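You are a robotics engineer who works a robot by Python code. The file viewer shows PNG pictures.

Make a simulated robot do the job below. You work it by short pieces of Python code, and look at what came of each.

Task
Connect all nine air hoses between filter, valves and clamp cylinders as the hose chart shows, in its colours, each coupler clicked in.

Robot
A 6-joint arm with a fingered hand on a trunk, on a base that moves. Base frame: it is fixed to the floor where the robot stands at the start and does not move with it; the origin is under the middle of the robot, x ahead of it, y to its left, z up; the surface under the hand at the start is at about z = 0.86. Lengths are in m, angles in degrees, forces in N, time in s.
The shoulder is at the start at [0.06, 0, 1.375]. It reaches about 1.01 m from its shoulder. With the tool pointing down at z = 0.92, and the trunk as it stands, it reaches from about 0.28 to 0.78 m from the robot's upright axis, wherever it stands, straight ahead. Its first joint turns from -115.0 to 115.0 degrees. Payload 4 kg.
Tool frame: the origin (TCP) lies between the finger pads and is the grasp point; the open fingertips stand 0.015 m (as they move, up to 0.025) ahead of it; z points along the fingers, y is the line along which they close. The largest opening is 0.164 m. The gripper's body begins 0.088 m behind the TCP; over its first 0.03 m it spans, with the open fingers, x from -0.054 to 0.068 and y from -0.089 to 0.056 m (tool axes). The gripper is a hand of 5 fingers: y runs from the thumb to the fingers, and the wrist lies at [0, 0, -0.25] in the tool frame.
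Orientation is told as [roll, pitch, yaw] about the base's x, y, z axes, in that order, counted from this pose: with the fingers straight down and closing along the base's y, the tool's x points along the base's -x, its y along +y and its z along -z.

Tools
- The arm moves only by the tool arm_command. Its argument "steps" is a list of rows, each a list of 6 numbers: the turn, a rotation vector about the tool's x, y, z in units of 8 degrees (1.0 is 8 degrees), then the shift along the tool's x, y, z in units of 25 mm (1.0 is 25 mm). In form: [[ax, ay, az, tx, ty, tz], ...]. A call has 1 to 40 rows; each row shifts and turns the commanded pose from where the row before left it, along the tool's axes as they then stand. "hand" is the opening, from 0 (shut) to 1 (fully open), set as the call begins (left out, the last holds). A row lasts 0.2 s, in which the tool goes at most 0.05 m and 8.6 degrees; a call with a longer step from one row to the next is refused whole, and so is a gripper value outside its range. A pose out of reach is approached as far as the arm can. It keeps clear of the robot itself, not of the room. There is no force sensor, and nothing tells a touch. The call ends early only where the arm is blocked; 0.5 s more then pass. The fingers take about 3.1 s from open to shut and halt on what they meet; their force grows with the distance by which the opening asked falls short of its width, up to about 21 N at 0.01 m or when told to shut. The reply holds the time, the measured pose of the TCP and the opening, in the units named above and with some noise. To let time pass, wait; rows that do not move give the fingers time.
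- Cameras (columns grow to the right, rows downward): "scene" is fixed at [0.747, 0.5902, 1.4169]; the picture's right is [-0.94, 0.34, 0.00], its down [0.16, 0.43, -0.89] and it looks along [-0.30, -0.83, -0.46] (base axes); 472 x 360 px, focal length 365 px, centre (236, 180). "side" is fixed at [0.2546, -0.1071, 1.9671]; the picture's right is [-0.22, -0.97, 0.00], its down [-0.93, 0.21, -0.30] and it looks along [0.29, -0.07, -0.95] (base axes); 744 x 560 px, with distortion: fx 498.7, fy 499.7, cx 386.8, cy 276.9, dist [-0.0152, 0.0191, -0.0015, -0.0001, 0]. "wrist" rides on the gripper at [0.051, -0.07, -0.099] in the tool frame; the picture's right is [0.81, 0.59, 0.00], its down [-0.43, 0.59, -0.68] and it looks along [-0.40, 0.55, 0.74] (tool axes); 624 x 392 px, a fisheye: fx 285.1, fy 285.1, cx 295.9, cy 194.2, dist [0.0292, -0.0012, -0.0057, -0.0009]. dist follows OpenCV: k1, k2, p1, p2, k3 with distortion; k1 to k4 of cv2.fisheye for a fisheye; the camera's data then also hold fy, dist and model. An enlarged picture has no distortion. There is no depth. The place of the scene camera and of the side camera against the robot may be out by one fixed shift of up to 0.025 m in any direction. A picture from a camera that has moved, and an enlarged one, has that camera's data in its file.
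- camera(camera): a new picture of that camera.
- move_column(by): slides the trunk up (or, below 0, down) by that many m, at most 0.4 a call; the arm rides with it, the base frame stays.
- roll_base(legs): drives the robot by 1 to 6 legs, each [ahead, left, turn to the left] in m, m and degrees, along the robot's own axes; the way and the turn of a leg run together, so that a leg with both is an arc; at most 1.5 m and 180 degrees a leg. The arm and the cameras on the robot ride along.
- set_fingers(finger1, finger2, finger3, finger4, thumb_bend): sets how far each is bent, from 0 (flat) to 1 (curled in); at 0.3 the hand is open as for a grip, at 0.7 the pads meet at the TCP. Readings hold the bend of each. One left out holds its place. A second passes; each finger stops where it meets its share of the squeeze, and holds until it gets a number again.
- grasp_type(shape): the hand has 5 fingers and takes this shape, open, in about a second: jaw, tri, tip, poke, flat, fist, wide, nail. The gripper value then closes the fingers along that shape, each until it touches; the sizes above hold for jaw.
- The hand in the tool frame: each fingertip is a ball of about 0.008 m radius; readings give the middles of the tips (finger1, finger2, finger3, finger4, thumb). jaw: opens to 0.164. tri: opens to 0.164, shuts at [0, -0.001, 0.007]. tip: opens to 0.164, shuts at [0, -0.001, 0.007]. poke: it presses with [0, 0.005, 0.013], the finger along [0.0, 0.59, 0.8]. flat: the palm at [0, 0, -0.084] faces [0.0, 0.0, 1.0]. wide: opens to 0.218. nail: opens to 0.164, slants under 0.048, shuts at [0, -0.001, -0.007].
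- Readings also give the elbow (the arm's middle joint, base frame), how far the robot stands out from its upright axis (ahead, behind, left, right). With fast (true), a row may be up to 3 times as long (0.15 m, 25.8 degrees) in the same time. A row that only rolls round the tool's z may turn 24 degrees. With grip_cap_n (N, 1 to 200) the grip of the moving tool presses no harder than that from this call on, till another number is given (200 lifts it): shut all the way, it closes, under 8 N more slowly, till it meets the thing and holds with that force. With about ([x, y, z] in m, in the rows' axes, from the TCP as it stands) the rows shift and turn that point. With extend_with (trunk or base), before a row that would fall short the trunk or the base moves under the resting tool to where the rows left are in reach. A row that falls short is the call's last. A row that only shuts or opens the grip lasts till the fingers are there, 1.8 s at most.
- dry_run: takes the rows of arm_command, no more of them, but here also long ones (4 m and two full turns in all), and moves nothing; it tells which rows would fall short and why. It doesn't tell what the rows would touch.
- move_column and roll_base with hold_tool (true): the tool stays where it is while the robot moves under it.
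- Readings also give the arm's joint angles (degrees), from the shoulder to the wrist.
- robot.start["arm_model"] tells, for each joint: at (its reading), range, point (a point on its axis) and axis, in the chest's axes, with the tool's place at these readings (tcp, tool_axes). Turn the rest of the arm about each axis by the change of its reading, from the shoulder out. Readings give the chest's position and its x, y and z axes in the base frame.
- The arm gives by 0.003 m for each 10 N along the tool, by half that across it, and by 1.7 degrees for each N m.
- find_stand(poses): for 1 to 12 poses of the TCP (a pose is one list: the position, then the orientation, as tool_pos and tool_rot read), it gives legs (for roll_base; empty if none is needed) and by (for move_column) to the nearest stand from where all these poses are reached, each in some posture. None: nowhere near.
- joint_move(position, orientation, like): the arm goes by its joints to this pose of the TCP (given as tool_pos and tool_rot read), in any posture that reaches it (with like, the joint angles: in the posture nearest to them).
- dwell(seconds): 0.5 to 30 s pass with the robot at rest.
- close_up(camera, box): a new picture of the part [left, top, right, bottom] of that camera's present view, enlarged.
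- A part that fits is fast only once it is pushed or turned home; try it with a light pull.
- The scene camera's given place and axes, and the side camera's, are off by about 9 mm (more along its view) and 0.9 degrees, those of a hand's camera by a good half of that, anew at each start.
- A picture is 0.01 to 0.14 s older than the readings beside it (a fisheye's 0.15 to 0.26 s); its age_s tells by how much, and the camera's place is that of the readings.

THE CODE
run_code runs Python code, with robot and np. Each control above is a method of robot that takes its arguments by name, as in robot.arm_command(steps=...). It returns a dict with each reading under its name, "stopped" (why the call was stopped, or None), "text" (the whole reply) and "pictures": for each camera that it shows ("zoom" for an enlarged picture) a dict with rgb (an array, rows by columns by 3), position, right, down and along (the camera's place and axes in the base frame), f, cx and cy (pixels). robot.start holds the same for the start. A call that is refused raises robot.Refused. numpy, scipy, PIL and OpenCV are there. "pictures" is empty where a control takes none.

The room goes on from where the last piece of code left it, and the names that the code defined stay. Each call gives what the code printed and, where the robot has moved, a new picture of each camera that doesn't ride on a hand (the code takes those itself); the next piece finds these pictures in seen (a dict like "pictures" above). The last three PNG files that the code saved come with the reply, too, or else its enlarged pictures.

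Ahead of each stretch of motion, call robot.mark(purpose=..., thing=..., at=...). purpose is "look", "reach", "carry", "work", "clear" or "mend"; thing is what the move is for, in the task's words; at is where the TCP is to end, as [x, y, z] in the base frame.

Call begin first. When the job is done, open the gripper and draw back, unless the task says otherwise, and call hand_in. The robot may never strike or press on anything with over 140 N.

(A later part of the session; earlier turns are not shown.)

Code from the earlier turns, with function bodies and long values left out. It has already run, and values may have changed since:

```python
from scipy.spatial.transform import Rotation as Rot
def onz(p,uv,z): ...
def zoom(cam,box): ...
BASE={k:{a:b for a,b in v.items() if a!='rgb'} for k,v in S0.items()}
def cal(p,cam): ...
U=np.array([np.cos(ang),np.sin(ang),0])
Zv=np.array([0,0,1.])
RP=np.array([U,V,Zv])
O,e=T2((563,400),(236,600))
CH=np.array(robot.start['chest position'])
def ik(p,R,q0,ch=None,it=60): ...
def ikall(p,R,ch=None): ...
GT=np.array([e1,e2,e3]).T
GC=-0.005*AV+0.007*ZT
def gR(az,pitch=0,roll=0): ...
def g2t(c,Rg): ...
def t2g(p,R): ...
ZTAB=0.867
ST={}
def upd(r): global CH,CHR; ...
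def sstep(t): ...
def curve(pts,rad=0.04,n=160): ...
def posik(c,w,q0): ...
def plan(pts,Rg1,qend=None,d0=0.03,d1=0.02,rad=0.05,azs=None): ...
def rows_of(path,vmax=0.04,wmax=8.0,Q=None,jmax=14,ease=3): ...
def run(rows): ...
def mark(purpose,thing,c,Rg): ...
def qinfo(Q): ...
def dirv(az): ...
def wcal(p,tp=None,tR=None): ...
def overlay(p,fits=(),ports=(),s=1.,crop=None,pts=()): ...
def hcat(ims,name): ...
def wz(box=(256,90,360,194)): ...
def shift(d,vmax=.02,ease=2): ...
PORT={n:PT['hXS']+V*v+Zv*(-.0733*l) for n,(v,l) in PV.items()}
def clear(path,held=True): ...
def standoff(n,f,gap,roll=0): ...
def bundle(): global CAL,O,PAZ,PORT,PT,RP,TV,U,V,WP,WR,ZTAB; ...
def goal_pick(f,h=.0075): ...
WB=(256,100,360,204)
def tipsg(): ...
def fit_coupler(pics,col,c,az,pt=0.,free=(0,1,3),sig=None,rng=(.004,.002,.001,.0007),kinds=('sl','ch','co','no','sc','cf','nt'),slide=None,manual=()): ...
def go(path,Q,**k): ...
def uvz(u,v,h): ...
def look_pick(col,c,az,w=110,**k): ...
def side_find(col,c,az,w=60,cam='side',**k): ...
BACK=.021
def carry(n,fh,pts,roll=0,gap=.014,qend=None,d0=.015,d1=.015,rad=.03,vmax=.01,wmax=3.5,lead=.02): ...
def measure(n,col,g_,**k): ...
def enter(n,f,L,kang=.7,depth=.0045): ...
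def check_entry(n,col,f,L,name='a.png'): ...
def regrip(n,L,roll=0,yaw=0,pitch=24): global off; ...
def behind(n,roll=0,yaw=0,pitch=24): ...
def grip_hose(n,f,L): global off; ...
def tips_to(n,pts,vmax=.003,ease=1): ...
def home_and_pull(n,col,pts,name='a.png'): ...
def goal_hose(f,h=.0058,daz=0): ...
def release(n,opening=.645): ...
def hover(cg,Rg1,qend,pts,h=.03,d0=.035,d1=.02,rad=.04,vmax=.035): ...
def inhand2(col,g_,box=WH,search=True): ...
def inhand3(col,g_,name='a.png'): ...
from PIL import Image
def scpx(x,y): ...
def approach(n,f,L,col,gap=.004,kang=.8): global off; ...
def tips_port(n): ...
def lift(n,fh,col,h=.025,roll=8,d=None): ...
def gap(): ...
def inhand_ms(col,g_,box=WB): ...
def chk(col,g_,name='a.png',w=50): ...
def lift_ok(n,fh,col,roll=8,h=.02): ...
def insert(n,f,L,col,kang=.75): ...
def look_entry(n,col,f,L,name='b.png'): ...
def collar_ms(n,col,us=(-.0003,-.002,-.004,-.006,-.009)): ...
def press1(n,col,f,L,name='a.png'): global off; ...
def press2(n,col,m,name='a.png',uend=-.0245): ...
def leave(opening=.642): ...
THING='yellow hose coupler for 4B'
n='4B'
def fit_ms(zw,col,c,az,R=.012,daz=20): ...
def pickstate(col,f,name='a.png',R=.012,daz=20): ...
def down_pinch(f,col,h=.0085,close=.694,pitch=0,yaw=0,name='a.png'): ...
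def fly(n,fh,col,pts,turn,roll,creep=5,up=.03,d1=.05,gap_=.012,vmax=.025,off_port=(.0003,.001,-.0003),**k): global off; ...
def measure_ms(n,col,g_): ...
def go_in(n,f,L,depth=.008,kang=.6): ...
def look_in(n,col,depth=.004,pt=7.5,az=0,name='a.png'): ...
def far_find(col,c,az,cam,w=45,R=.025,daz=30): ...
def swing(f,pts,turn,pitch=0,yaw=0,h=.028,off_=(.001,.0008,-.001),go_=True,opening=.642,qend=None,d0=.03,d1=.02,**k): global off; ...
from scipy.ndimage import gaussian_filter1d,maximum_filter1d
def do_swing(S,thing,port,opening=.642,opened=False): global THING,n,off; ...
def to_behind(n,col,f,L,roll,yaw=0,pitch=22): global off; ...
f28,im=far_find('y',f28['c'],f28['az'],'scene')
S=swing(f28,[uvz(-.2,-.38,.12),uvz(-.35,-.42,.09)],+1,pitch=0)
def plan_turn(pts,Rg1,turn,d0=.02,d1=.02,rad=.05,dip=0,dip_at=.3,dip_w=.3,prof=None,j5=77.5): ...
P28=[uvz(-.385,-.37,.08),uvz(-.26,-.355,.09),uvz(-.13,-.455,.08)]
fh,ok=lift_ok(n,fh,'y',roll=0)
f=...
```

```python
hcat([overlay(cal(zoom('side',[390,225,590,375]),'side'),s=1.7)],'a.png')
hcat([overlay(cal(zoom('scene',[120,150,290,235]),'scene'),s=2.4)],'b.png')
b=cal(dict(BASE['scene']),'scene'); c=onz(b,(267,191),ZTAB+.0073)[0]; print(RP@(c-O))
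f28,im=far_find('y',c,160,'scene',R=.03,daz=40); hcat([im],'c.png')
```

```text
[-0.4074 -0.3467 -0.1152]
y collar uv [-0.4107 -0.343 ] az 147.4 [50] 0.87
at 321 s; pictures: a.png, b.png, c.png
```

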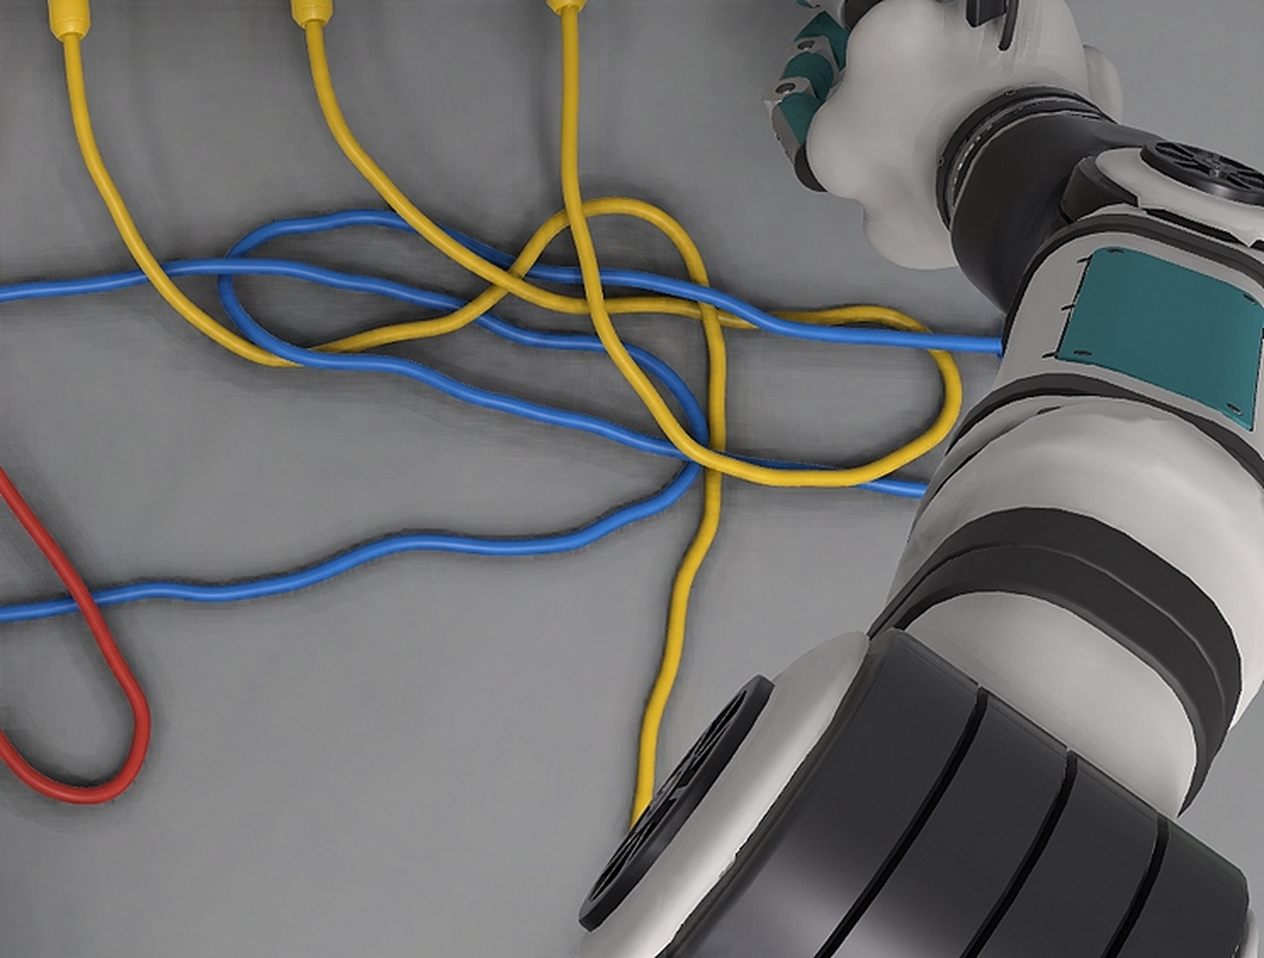

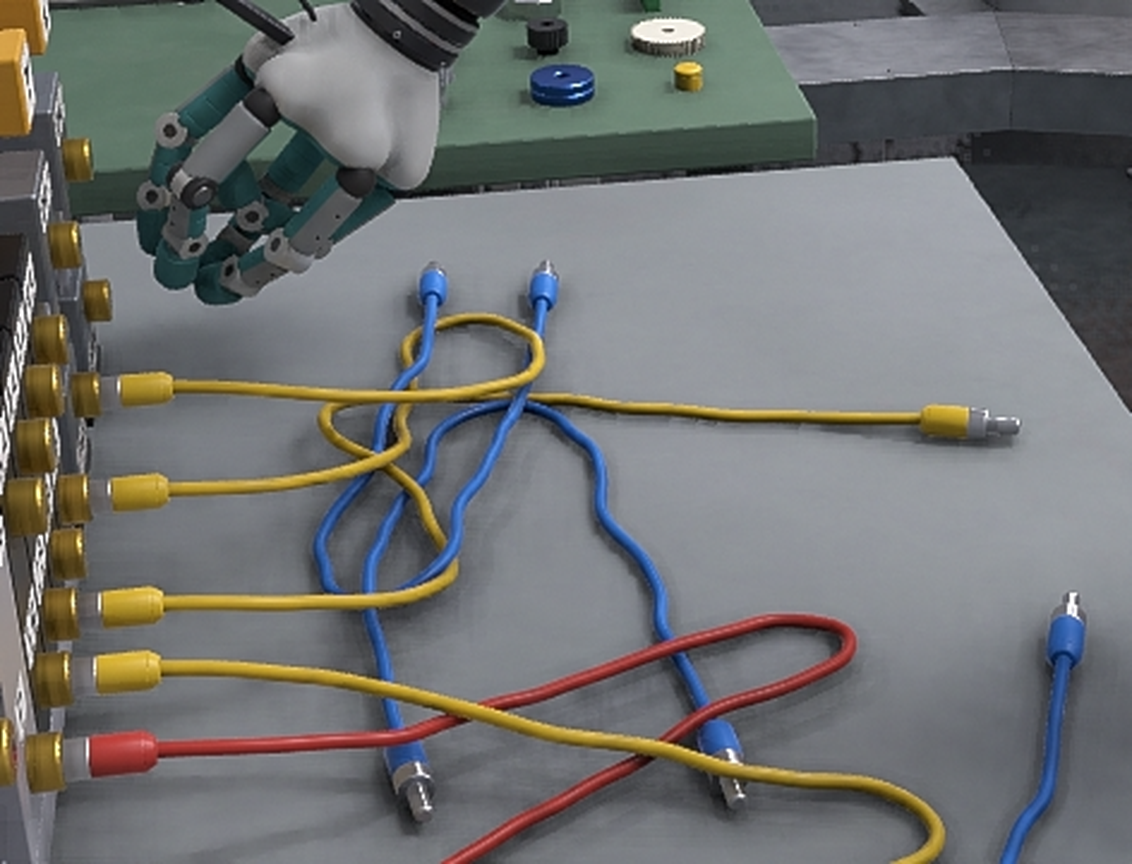

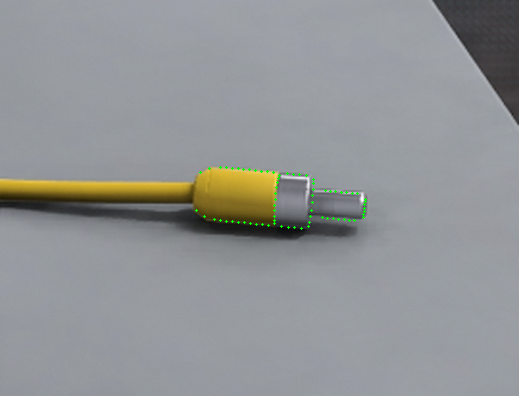

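```python
f28['az']=156.
def plan_keys(pts,keys,rad=.05):
    """keys: (fraction, Rg, wrist seed or None); wrist joints are interpolated between them"""
    from scipy.interpolate import PchipInterpolator
    c0,Rg0=t2g(ST['cp'],ST['cR']); C,s=curve([c0]+list(pts),rad); x=s/s[-1]
    q,_=ik(ST['cp'],ST['cR'],ST['q']); X=[0]; W=[q[3:].copy()]
    for t,Rg,seed in keys:
        c=np.array([np.interp(t,x,C[:,k]) for k in range(3)]); p,R=g2t(c,Rg)
        q0=q.copy()
        if seed is not None: q0[3:]=seed
        q,e=ik(p,R,q0,it=120); assert e<1e-3,(t,q); X.append(t); W.append(q[3:].copy())
    W=np.array(W); print('keys',np.round(W).astype(int).tolist()); w=PchipInterpolator(X,W)(np.clip(x,0,X[-1])); out=[];Q=[]; q=ST['q'].copy()
    for c,w_ in zip(C,w):
        q,R=posik(c,w_,q); out.append((c-R@GC,R)); Q.append(q)
    G=[R@GT for _,R in out]; k=np.linspace(0,len(G)-1,13).astype(int)
    print('az   ',[round(np.degrees(np.arctan2(G[i][1,0],G[i][0,0]))) for i in k]); print('pitch',[round(np.degrees(np.arcsin(G[i][2,0]))) for i in k]); print('roll ',[round(np.degrees(np.arctan2(G[i][2,1],G[i][2,2]))) for i in k])
    return out,np.array(Q)
cg,Rg1=goal_pick(f28,h=.009); print(ikall(*g2t(cg,Rg1)),ikall(*g2t(cg,Rg1@gR(0,-2))))
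cc,Rg=t2g(ST['cp'],ST['cR']); o=np.array([.002,.001,-.0018])
path,Q=plan_turn([cc-U*.05+Zv*.045,uvz(-.24,-.37,.105),uvz(-.37,-.35,.08),cg-o+Zv*.028],Rg1@gR(0,-1),+1,d0=.02,d1=.02); qinfo(Q); clear(path,False); S=(path,Q,cg,Rg1,o)
for ro in (10,15,20,25):
    print(ro,[tuple(int(v) for v in ikall(*g2t(PORT['ZO']-U*.03,gR(PAZ,0,ro)@gR(ya,p_)))[1][0][1:]) for p_,ya in ((0,0),(-10,0),(-10,-8),(-10,8))],'push',ikall(*g2t(PORT['ZO']-U*.04,gR(PAZ,0,ro)@gR(0,22)))[1],ikall(*g2t(PORT['ZO']-U*.055,gR(PAZ,0,ro)@gR(0,22)))[1][0][5])
```

```text
[(array([ 43.,  83.,  68., -14.,  76., -45.]), True), (array([ 43.,  83.,  68., 166., -76., 135.]), False)] [(array([ 43.,  81.,  70., -14.,  73., -45.]), True), (array([ 43.,  81.,  70., 166., -73., 135.]), False)]
turn 161 length 0.41 dip 8.8
q min [ 43.  71.  58. -14.  30. -46.] max [58. 80. 77. 76. 78. 35.] end [ 43.  77.  73. -14.  75. -46.] ok True
max u (mm) [ -15.  -43.  -73. -103. -133. -155. -160. -152. -155. -161. -163.] worst -15
min h (mm) [44. 69. 86. 91. 92. 94. 92. 86. 78. 62. 29.] worst 29
nose pitch [-7, -7, -6, -5, -7, -11, -12, -11, -10, -6, -1]
10 [(86, 52, -98, -36, -142), (87, 45, -122, -37, -118), (84, 52, -120, -30, -114), (92, 36, -126, -45, -120)] push (array([  55.,   92.,   57.,  -64.,  -52., -175.]), False) -177.0
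15 [(89, 47, -103, -41, -134), (91, 38, -125, -43, -112), (86, 46, -123, -36, -108), (99, 24, -128, -53, -113)] push (array([  55.,   93.,   54.,  -67.,  -53., -168.]), True) -170.0
20 [(92, 42, -106, -45, -126), (96, 28, -127, -50, -105), (90, 39, -125, -42, -102), (115, -7, -133, -66, -98)] push (array([  56.,   94.,   52.,  -69.,  -54., -161.]), True) -163.0
25 [(96, 34, -109, -50, -118), (96, 29, -126, -54, -104), (95, 29, -127, -49, -96), (101, 20, -126, -61, -108)] push (array([  56.,   96.,   49.,  -72.,  -56., -154.]), True) -157.0
at 321 s; pictures: none, as the robot has not moved
```

```python
path,Q,cg,Rg1,o=S; mark('mend',THING,cg,Rg1); upd(robot.set_fingers(finger2=.642,finger4=.642))
go(path,Q,vmax=.035,wmax=8); off=o.copy(); tipsg(); f=pickstate('y',f28,daz=25)
```

```text
t 327.4 pinch [ 0.3211 -0.3239  0.8986] err(mm,g-frame) [-2.1 -2.4 -1.3] rot [-0.17  0.26 -0.21] q [ 43.1  77.4  73.5 -14.   74.6 -45.5]
  f2 [ -1.9 -19.3  -1.3] f4 [-1.2 18.9 -0.5] [0.6, 0.64, 1.0, 0.64, 0.64]
y collar uv [-0.4093 -0.3481] az 150.7 [40] 1.0
pinch goal in hand frame [ -2.    6.6 -29. ] daz -5.3 | hand higher than thought: camera 0.1 reading 0.5
at 327 s; pictures: scene, side, a.png
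```

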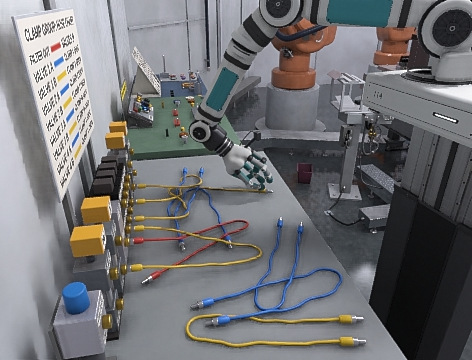

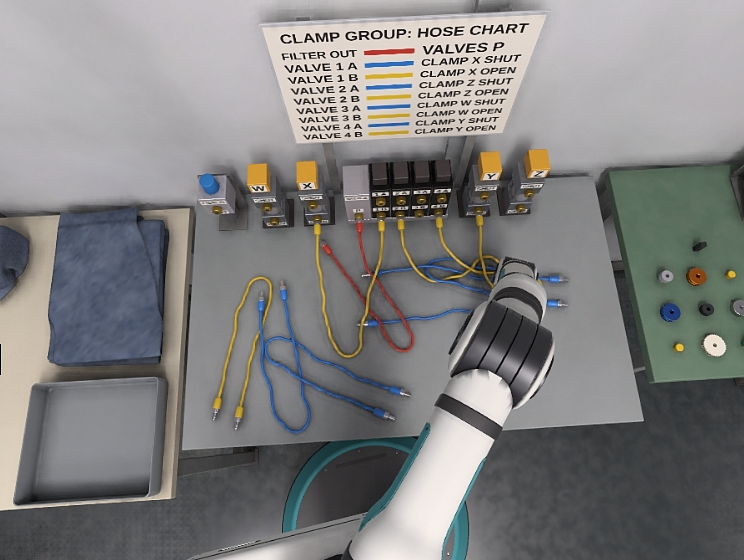

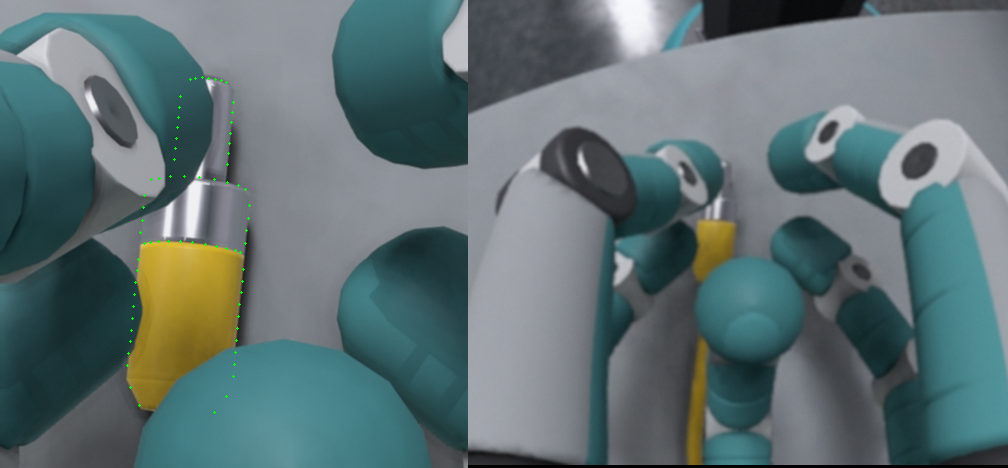

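```python
fh=down_pinch(f,'y',h=.0084,pitch=-1,name='b.png')
def seat(col,fh,d=.003):
    p,R=ST['cp'],ST['cR']; rows=rows_of([(p,R),(p-Zv*d,R)],vmax=.0016,ease=1); run(rows); return chk(col,fh)
fh=seat('y',fh)
def keys_ZO(fh,creep=6):
    g_=dict(fh); g_['pt']=fh['pt']+creep; g_['c']=fh['c']+Zv*.0015*creep/5
    off_=np.array([.0013,.001,0]); c1,Rg1=standoff('ZO',g_,.012,0); c1=c1-off_; cc,Rg=t2g(ST['cp'],ST['cR'])
    pts=[cc+Zv*.02,uvz(-.385,-.45,.06),uvz(-.30,-.555,.07),uvz(-.17,-.545,.075),uvz(-.10,-.49,.062),c1-U*.015,c1]
    keys=[(.04,Rg,None),(.2,gR(178),None),(.33,gR(213),None),(.46,gR(250),None),(.58,gR(282,-4),None),(.86,gR(-20,-8),[-110,-15,-135]),(.95,Rg1,None),(1,Rg1,None)]
    return plan_keys(pts,keys),g_,off_
(path,Q),g_,off_=keys_ZO(fh); qinfo(Q); clear(path); print(len(rows_of(path,Q=Q,vmax=.025,wmax=7.5)))
```

```text
t 329.1 pinch [ 0.3212 -0.3308  0.8704] err(mm,g-frame) [-2.3 -2.9 -0.6] rot [-0.28 -0.2   0.05] q [ 45.   83.4  65.9 -11.6  77.  -44.4]
  f2 [ -2.3 -19.   -0. ] f4 [-1.  19.8  0.8] [0.6, 0.64, 1.0, 0.64, 0.64]
in hand: collar [22.  -0.7 -0.5] yaw -0.8 pitch -0.5 [47] 0.92 | tips 21.6 behind collar, 0.5 above axis, gap 28.3
  f2 [  0.1 -15.2   0.5] f4 [ 0.7 13.1 -0. ] [0.6, 0.66, 1.0, 0.67, 0.64]
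t 330.8 pinch [ 0.322  -0.3308  0.8671] err(mm,g-frame) [-3.  -3.3 -0.9] rot [-0.19 -0.15  0.05] q [ 45.   83.6  65.6 -11.7  77.  -44.4]
in hand: collar [23.  -1.1 -1.1] yaw -0.6 pitch 1.0 [47] 0.92 | tips 21.8 behind collar, 3.0 above axis, gap 26.8
  f2 [  1.5 -14.    1.8] f4 [ 0.9 12.9  1.3] [0.6, 0.67, 1.0, 0.67, 0.64]
keys [[-12, 77, -44], [-12, 78, -45], [-31, 76, -58], [-55, 60, -67], [-94, 43, -63], [-135, 29, -55], [-78, -21, -165], [-96, -27, -154], [-100, -26, -148]]
az    [151, 154, 170, -171, -146, -123, -98, -78, -67, -43, -23, -13, -9]
pitch [-1, -2, -1, 0, 0, 1, -1, -4, -13, -17, -10, -7, -7]
roll  [0, 0, 0, 0, 0, 0, -1, 0, -2, -1, -1, 1, 0]
q min [  41.   64.   63. -135.  -27. -165.] max [ 53.  84.  98. -12.  78. -44.] end [  50.   79.   63. -100.  -26. -148.] ok True
max u (mm) [-168. -164. -146. -152. -188. -224. -189. -132.  -95.  -59.  -11.] worst -11
min h (mm) [-3. 28. 44. 53. 57. 60. 63. 60. 57. 51. 40.] worst -3
nose pitch [-1, -2, 0, 0, 1, -1, -5, -16, -13, -7, -7]
33
at 331 s; pictures: scene, side, b.png, a.png
```

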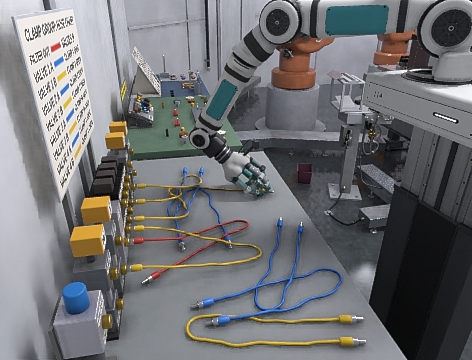

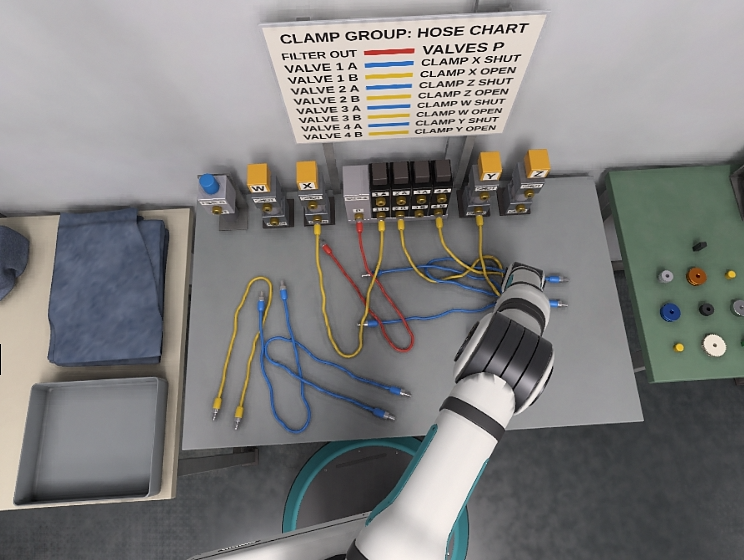

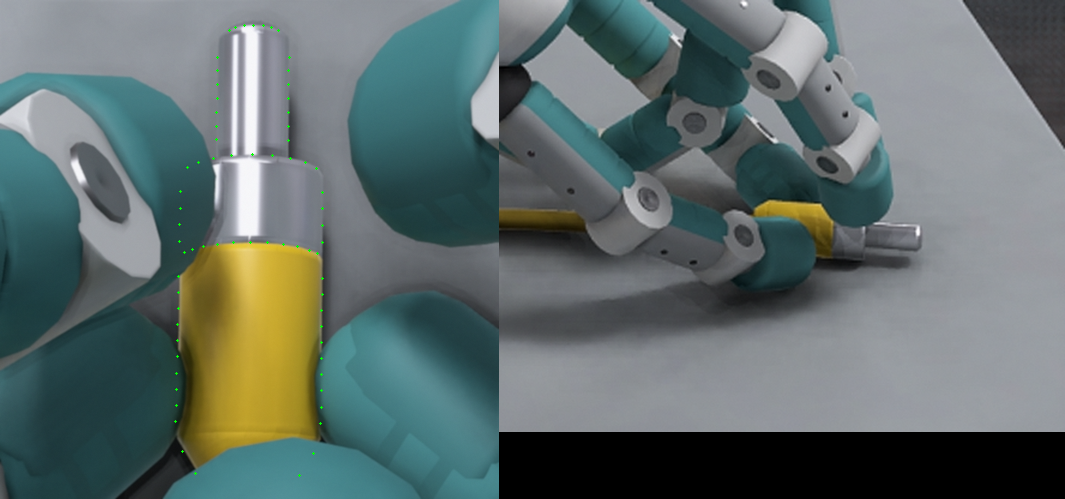

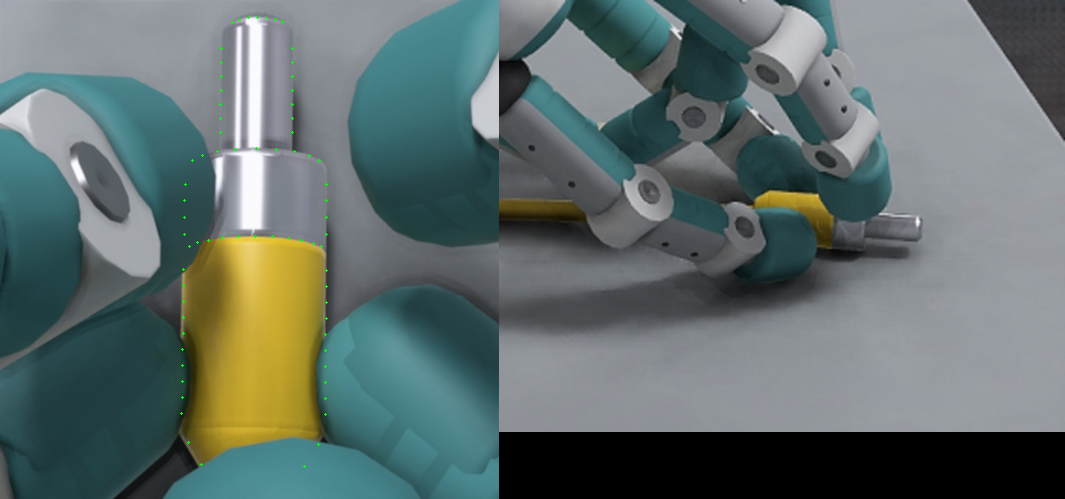

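```python
shift(Zv*.0041,vmax=.003,ease=1); upd(robot.set_fingers(finger2=.694,finger4=.694)); fh=chk('y',fh)
```

```text
t 331.7 pinch [ 0.3205 -0.3309  0.8697] err(mm,g-frame) [-1.8 -2.5 -2.4] rot [-0.37 -0.24  0.05] q [ 45.   83.1  66.3 -11.6  76.9 -44.4]
in hand: collar [24.6 -0.3 -3.1] yaw 0.7 pitch 0.7 [43] 0.98 | tips 23.3 behind collar, 3.0 above axis, gap 26.4
  f2 [  2.6 -14.7  -1.3] f4 [ 0.2 11.5  0.5] [0.6, 0.65, 1.0, 0.67, 0.64]
at 333 s; pictures: scene, side, a.png
```

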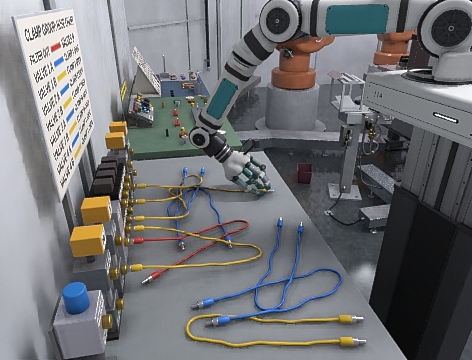

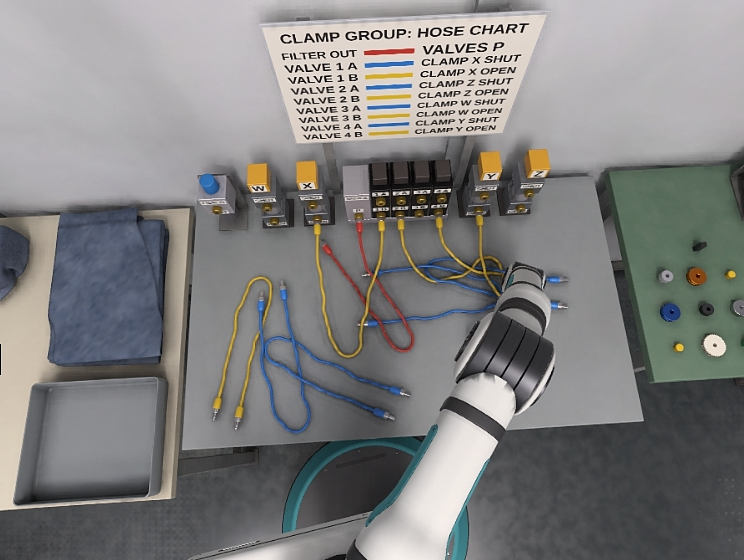

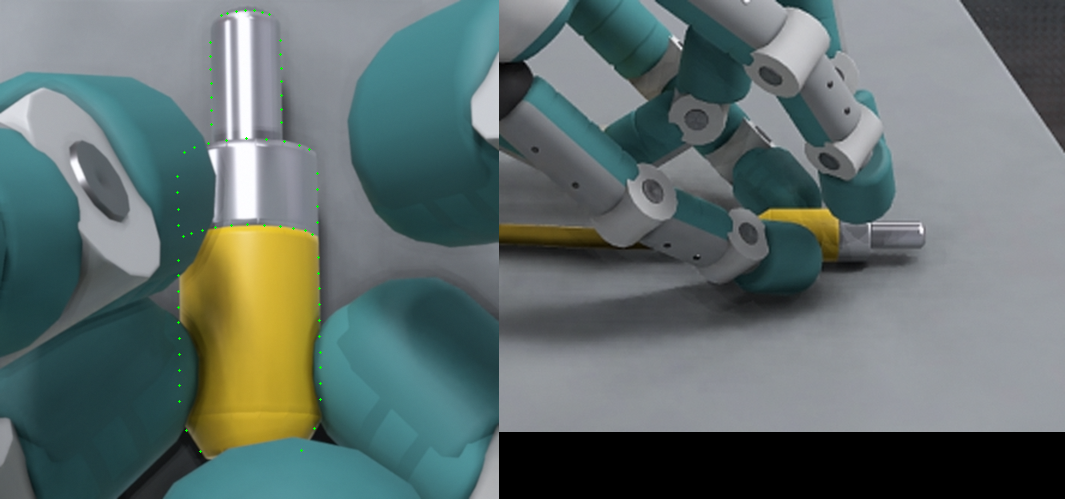

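```python
def lift_ok(n,fh,col,roll=0,h=.018,seat_=.0018):
    c1,Rg1=standoff(n,fh,.012,roll); mark('carry',THING,c1,Rg1); p,R=ST['cp'],ST['cR']
    rows=rows_of([(p,R),(p-Zv*seat_,R)],vmax=.002,ease=1)+[[0.]*6] if seat_ else []
    rows+=rows_of([(p-Zv*seat_,R),(p+Zv*h,R)],vmax=.008,ease=2); run(rows); f=chk(col,fh,'b.png')
    return f,(gap()>24.0 and f['c'][2]>-.008 and f['n'][0]>25)
def keys_ZO(fh,creep=5):
    g_=dict(fh); g_['pt']=fh['pt']+creep; g_['c']=fh['c']+Zv*.0015*creep/5
    off_=np.array([.0013,.001,0]); c1,Rg1=standoff('ZO',g_,.012,0); c1=c1-off_; cc,Rg=t2g(ST['cp'],ST['cR'])
    pts=[uvz(-.378,-.445,.05),uvz(-.295,-.545,.065),uvz(-.17,-.54,.072),uvz(-.10,-.49,.062),c1-U*.015,c1]
    keys=[(.16,gR(180),None),(.30,gR(215),None),(.44,gR(252),None),(.56,gR(283,-4),None),(.86,gR(-20,-8),[-110,-15,-135]),(.95,Rg1,None),(1,Rg1,None)]
    return plan_keys(pts,keys),g_,off_
fh,ok=lift_ok(n,fh,'y')
if ok:
    (path,Q),g_,off_=keys_ZO(fh); qinfo(Q); go(path,Q,vmax=.026,wmax=7.8); tipsg(); off=off_; print('gap %.1f'%gap())
    if gap()>22: f,L=measure_ms(n,'y',g_)
```

```text
t 335.1 pinch [ 0.3207 -0.3293  0.8901] err(mm,g-frame) [-1.2 -4.   0. ] rot [-0.19 -0.15  0.05] q [ 45.   80.1  69.2 -11.6  76.9 -44.4]
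in hand: collar [ 23.5   0.8 -20.6] yaw -3.3 pitch 0.0 [36] 0.98 | tips 23.5 behind collar, 20.0 above axis, gap 20.0
  f2 [ -0.7 -11.1  -1.1] f4 [ 0.3  8.9 -0. ] [0.6, 0.68, 1.0, 0.69, 0.64]
at 335 s; pictures: scene, side, b.png
```

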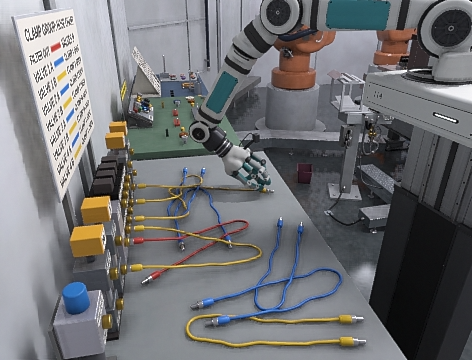

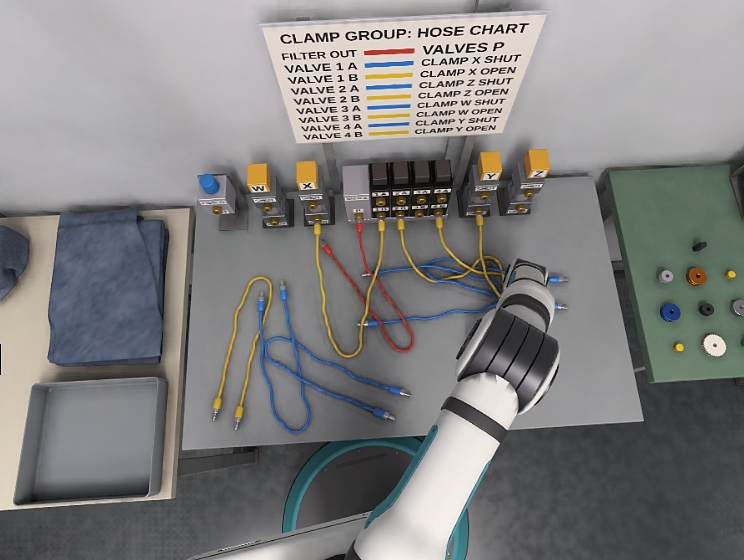

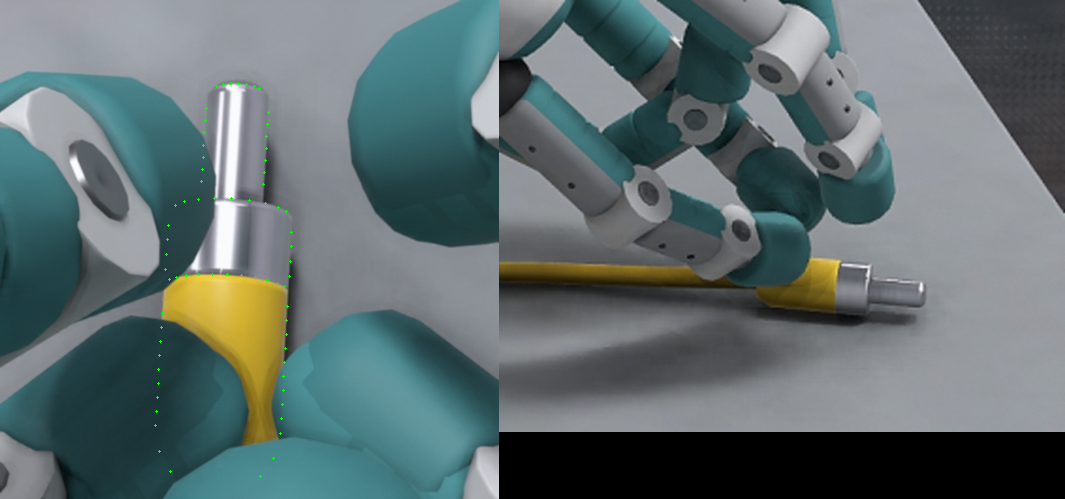

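```python
def height_now(col,f):
    """pinch height over the coupler's axis from the wrist camera, fingers open"""
    zs=[]
    for i in range(2):
        z=wz(WB); zw=wcal(z,ST['cp']+off,ST['cR']); g=fit_coupler([zw],col,f['c'],f['az'],0,free=(0,1,2,3),sig=(.003,.003,.006,4,4)); zs.append(g['c'][2])
    cc,Rg=t2g(ST['cp']+off,ST['cR']); d=Rg.T@(g['c']-dirv(g['az'])*BACK-cc); t=(ST['tips']-GC)@GT
    print('  pinch over axis %.1f'%((cc[2]-np.mean(zs))*1000),np.round((cc[2]-np.array(zs))*1000,1),g['n'],'goal in hand',np.round(d[:2]*1000,1),'open tips z',np.round(t[[1,3],2]*1000,1)); return cc[2]-np.mean(zs),g,d
def down_pinch(f,col,h=.0095,close=.694,pitch=0,yaw=0,name='a.png',purpose='reach'):
    off[2]+=np.clip(.5*f['dz_cam']+.5*f['dz_read'],-.002,.002)
    cg,Rg1=goal_pick(f,h=h); Rg1=Rg1@gR(yaw,pitch); mark(purpose,THING,cg,Rg1)
    path,Q=plan([cg-off+Zv*.013,cg-off],Rg1,d0=0,d1=.009,rad=.004); r=go(path,Q,vmax=.008,wmax=4); tipsg()
    o,g,d=height_now(col,f)
    if g['n'][0]>30 and (o<.0013 or o>.0033 or abs(d[1])>.0018 or abs(d[0])>.003):
        dz=np.clip(.0022-o,-.002,.002) if (o<.0013 or o>.0033) else 0; shift(Rg1@np.array([d[0],d[1],0])+Zv*dz,vmax=.004,ease=1)
    upd(robot.set_fingers(finger2=close,finger4=close))
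    a=Rg1.T@dirv(f['az'])
    return chk(col,dict(c=a*(BACK+.002)-Zv*.002,az=np.degrees(np.arctan2(a[1],a[0])),pt=np.degrees(np.arcsin(a[2]))),name)
def lift_ok(n,fh,col,roll=0,h=.018):
    c1,Rg1=standoff(n,fh,.012,roll); mark('carry',THING,c1,Rg1); p,R=ST['cp'],ST['cR']
    run(rows_of([(p,R),(p+Zv*h,R)],vmax=.007,ease=2)); f=chk(col,fh,'b.png')
    return f,(gap()>24.0 and f['c'][2]>-.008 and f['n'][0]>25)
robot.mark(purpose='mend',thing=THING,at=[float(v) for v in ST['cp']-Zv*.018])
upd(robot.set_fingers(finger2=.644,finger4=.644)); f=pickstate('y',f,name='b.png'); fh=down_pinch(f,'y',pitch=-1,purpose='mend')
```

```text
y collar uv [-0.4121 -0.349 ] az 148.0 [48] 1.0
pinch goal in hand frame [  2.7   2.8 -19.5] daz -2.7 | hand higher than thought: camera 0.8 reading 1.6
t 337.6 pinch [ 0.3171 -0.3311  0.8688] err(mm,g-frame) [-1.2 -3.5 -2.1] rot [-0.29 -0.2   0.19] q [ 46.1  83.3  65.9 -10.4  77.1 -43.7]
  f2 [ -1.5 -19.2  -0. ] f4 [-1.4 19.   0.7] [0.6, 0.64, 1.0, 0.64, 0.64]
  pinch over axis 2.1 [2.1 2.1] [55] goal in hand [0.3 0. ] open tips z [-0.   0.7]
in hand: collar [23.3  3.2 -1.9] yaw 3.0 pitch 0.4 [40] 0.98 | tips 21.6 behind collar, 2.8 above axis, gap 26.2
  f2 [  2.  -11.    1.3] f4 [ 1.6 15.1  0.1] [0.6, 0.68, 1.0, 0.65, 0.64]
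at 340 s; pictures: scene, side, b.png, a.png
```

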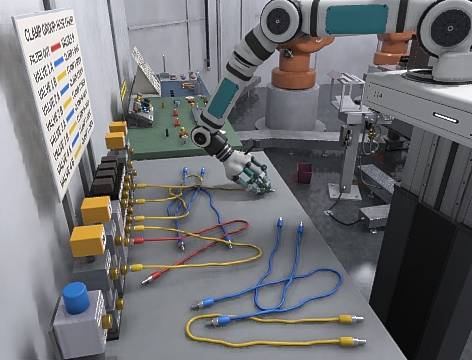

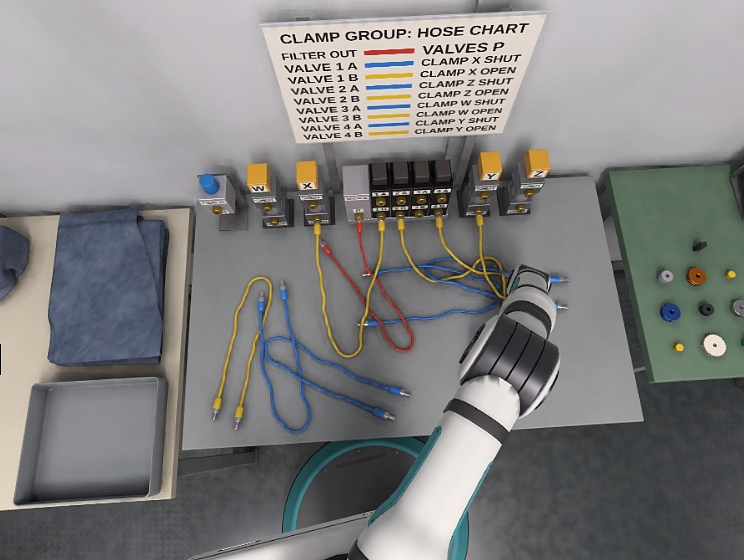

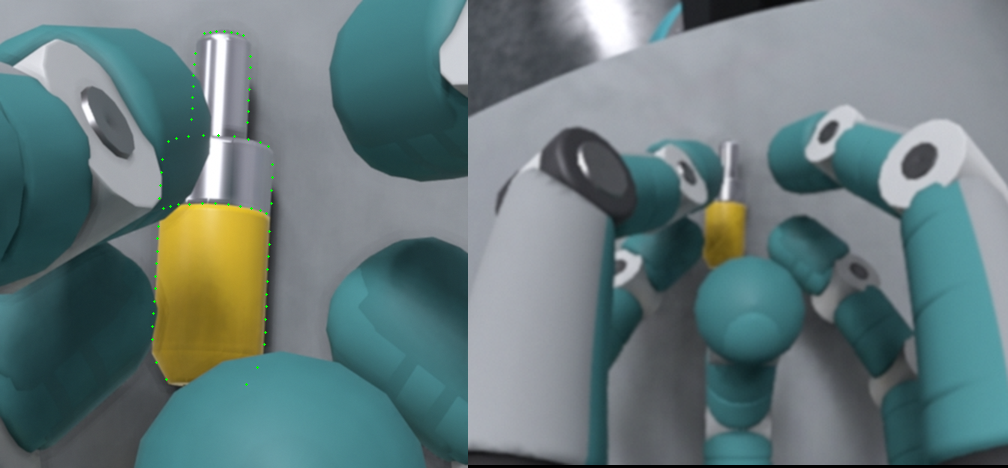

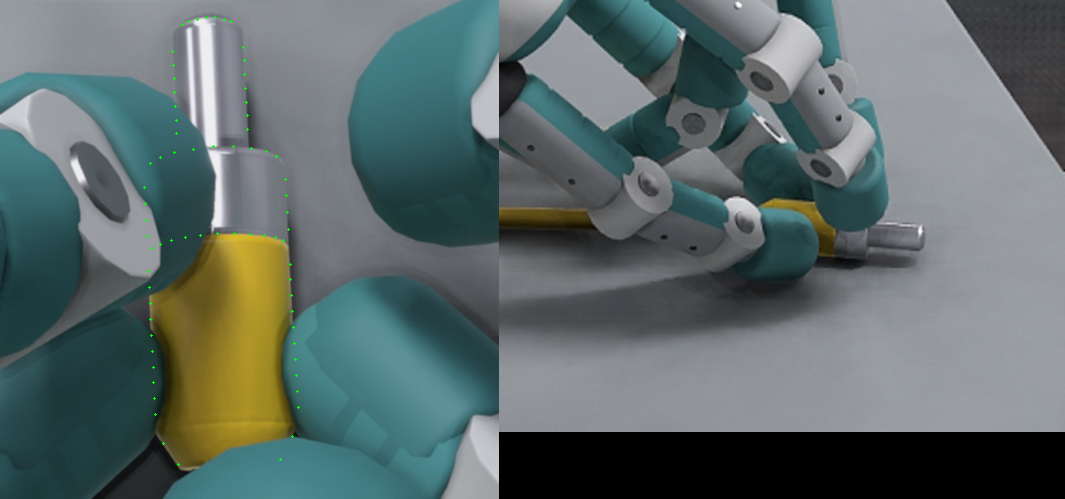

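```python
fh,ok=lift_ok(n,fh,'y')
if ok:
    (path,Q),g_,off_=keys_ZO(fh); qinfo(Q); go(path,Q,vmax=.026,wmax=7.8); tipsg(); off=off_; print('gap %.1f'%gap())
    if gap()>22: f,L=measure_ms(n,'y',g_)
```

```text
t 340.9 pinch [ 0.3174 -0.3312  0.8876] err(mm,g-frame) [-1.4 -3.5 -1.3] rot [-0.49  0.    0.06] q [ 46.2  80.3  69.  -10.4  77.  -43.8]
in hand: collar [23.6  4.4 -3.5] yaw -0.1 pitch 3.9 [34] 1.0 | tips 21.6 behind collar, 4.9 above axis, gap 27.0
  f2 [ 1.7 -8.5  1.7] f4 [ 1.7 18.4 -1.7] [0.6, 0.69, 1.0, 0.64, 0.64]
keys [[-11, 77, -44], [-31, 74, -58], [-56, 59, -66], [-96, 43, -62], [-137, 29, -54], [-78, -21, -165], [-102, -25, -148], [-107, -25, -140]]
az    [148, 164, -179, -159, -136, -115, -90, -76, -63, -40, -23, -13, -9]
pitch [-1, -1, 0, 0, 0, 1, -1, -5, -14, -17, -10, -8, -9]
roll  [0, -1, 0, 0, 0, 0, -1, 1, -2, -1, -1, 1, 0]
q min [  39.   64.   61. -137.  -25. -165.] max [ 53.  80.  98. -11.  77. -44.] end [  50.   79.   61. -107.  -25. -140.] ok True
t 350.8 pinch [ 0.6346 -0.5146  0.9129] err(mm,g-frame) [ 2.6  1.3 -1.1] rot [ 0.12  0.14 -0.3 ] q [  49.4   77.3   63.  -106.8  -24.9 -140.3]
  f2 [ 0.5 -9.9  2.5] f4 [ 0.4 13.   0.3] [0.6, 0.69, 1.0, 0.67, 0.64]
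gap 23.0
scene tie [0.5 0.  0.2] 21 0.01
cam shift [0.3 1.  0.1] slide 0.1 | tip u,v,z [-11.7   0.    0.3] yaw -4.6 pitch -0.1 sd [3.9  0.92 3.01 1.34 6.   2.5 ] [3, 0] 1.0 | in hand [23.5  4.6 -1.8] -4.7 8.8
at 351 s; pictures: scene, side, b.png, a.png
```

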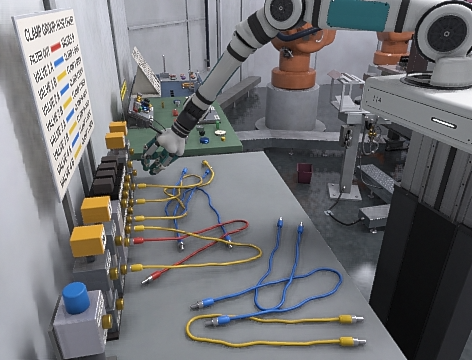

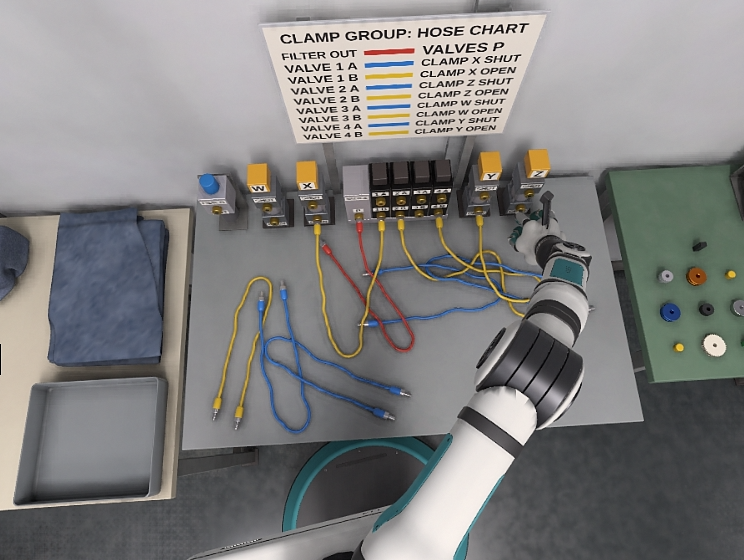

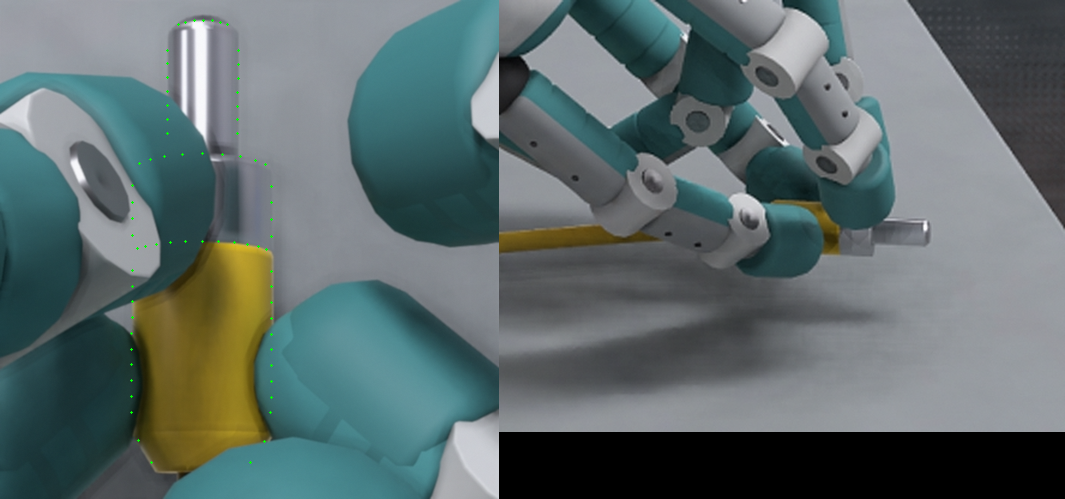

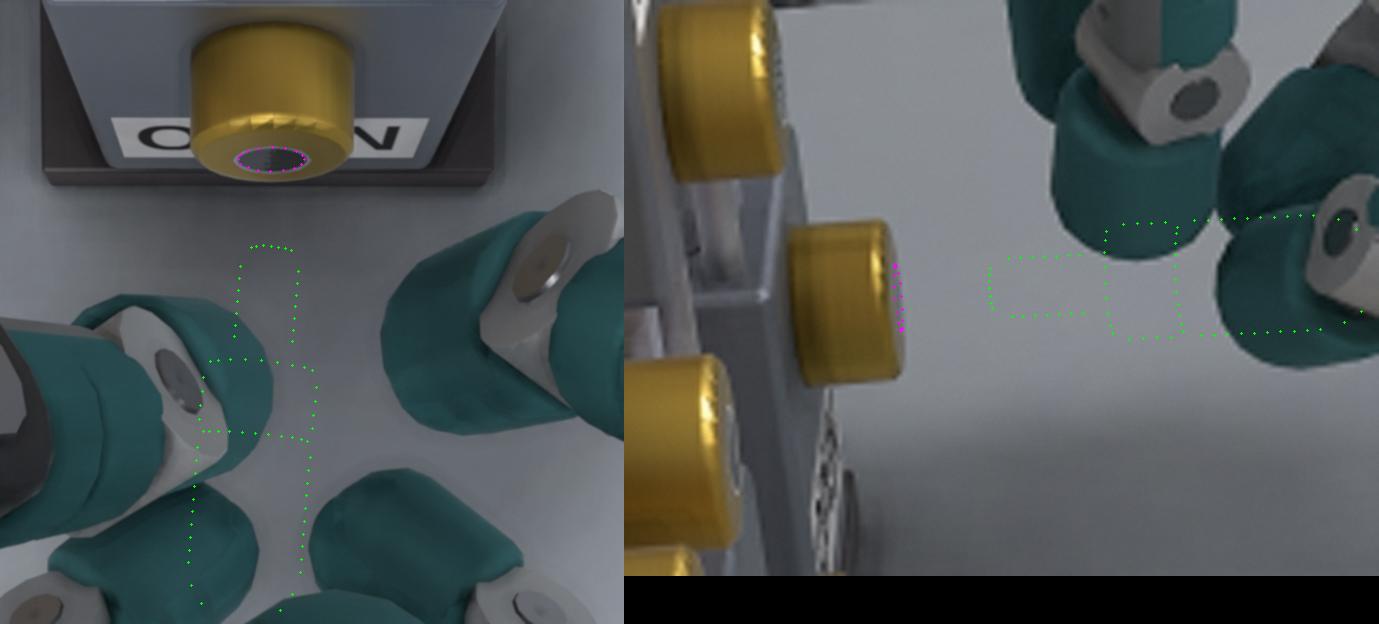

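```python
print(CH,ST['r']['chest position'],ST['r'].get('text'))
hcat([overlay(cal(zoom('scene',[150,145,240,215]),'scene'),s=2.2)],'a.png')
w=robot.camera(camera='wrist')['pictures']['wrist']['rgb']; Image.fromarray(w).resize((1000,628)).save('b.png')
b=cal(dict(BASE['scene']),'scene'); c=onz(b,(205,163),ZTAB+.0073)[0]; print(RP@(c-O))
```

```text
[ 0.0016 -0.0012  1.364 ] [0.0016, -0.0012, 1.364] clock: 350.8
tool_pos: [0.6341, -0.5145, 0.9215]
tool_rot: [-33.2, 21.6, 109.7]
gripper_width: 0.0146
shape: fingers
bend: [0.6, 0.69, 1.0, 0.67, 0.64]
fingertips: [[0.0272, -0.0082, 0.007], [0.0063, 0.0081, 0.0057], [0.0132, -0.0173, -0.047], [-0.0132, -0.004, 0.0071], [0.0002, -0.0202, 0.0072]]
joint angles: [49.4, 77.3, 0.0, 63.0, -106.8, -24.9, -140.3]
elbow: [0.2922, -0.2682, 1.4044]
joints allow a turn about the tool's z of: [310.0, -30.0]
trunk travel left (down, up): [-0.903, 0.087]
robot x, y, heading: [-0.0003, 0.0017, 0.0]
stands out: [0.668, 0.308, 0.308, 0.565]
chest position: [0.0016, -0.0012, 1.364]
chest axes: [[1.0, 0.0, -0.0015], [0.0, 1.0, 0.0012], [0.0015, -0.0012, 1.0]]
[-0.2388 -0.6014 -0.1152]
at 351 s; pictures: a.png, b.png
```

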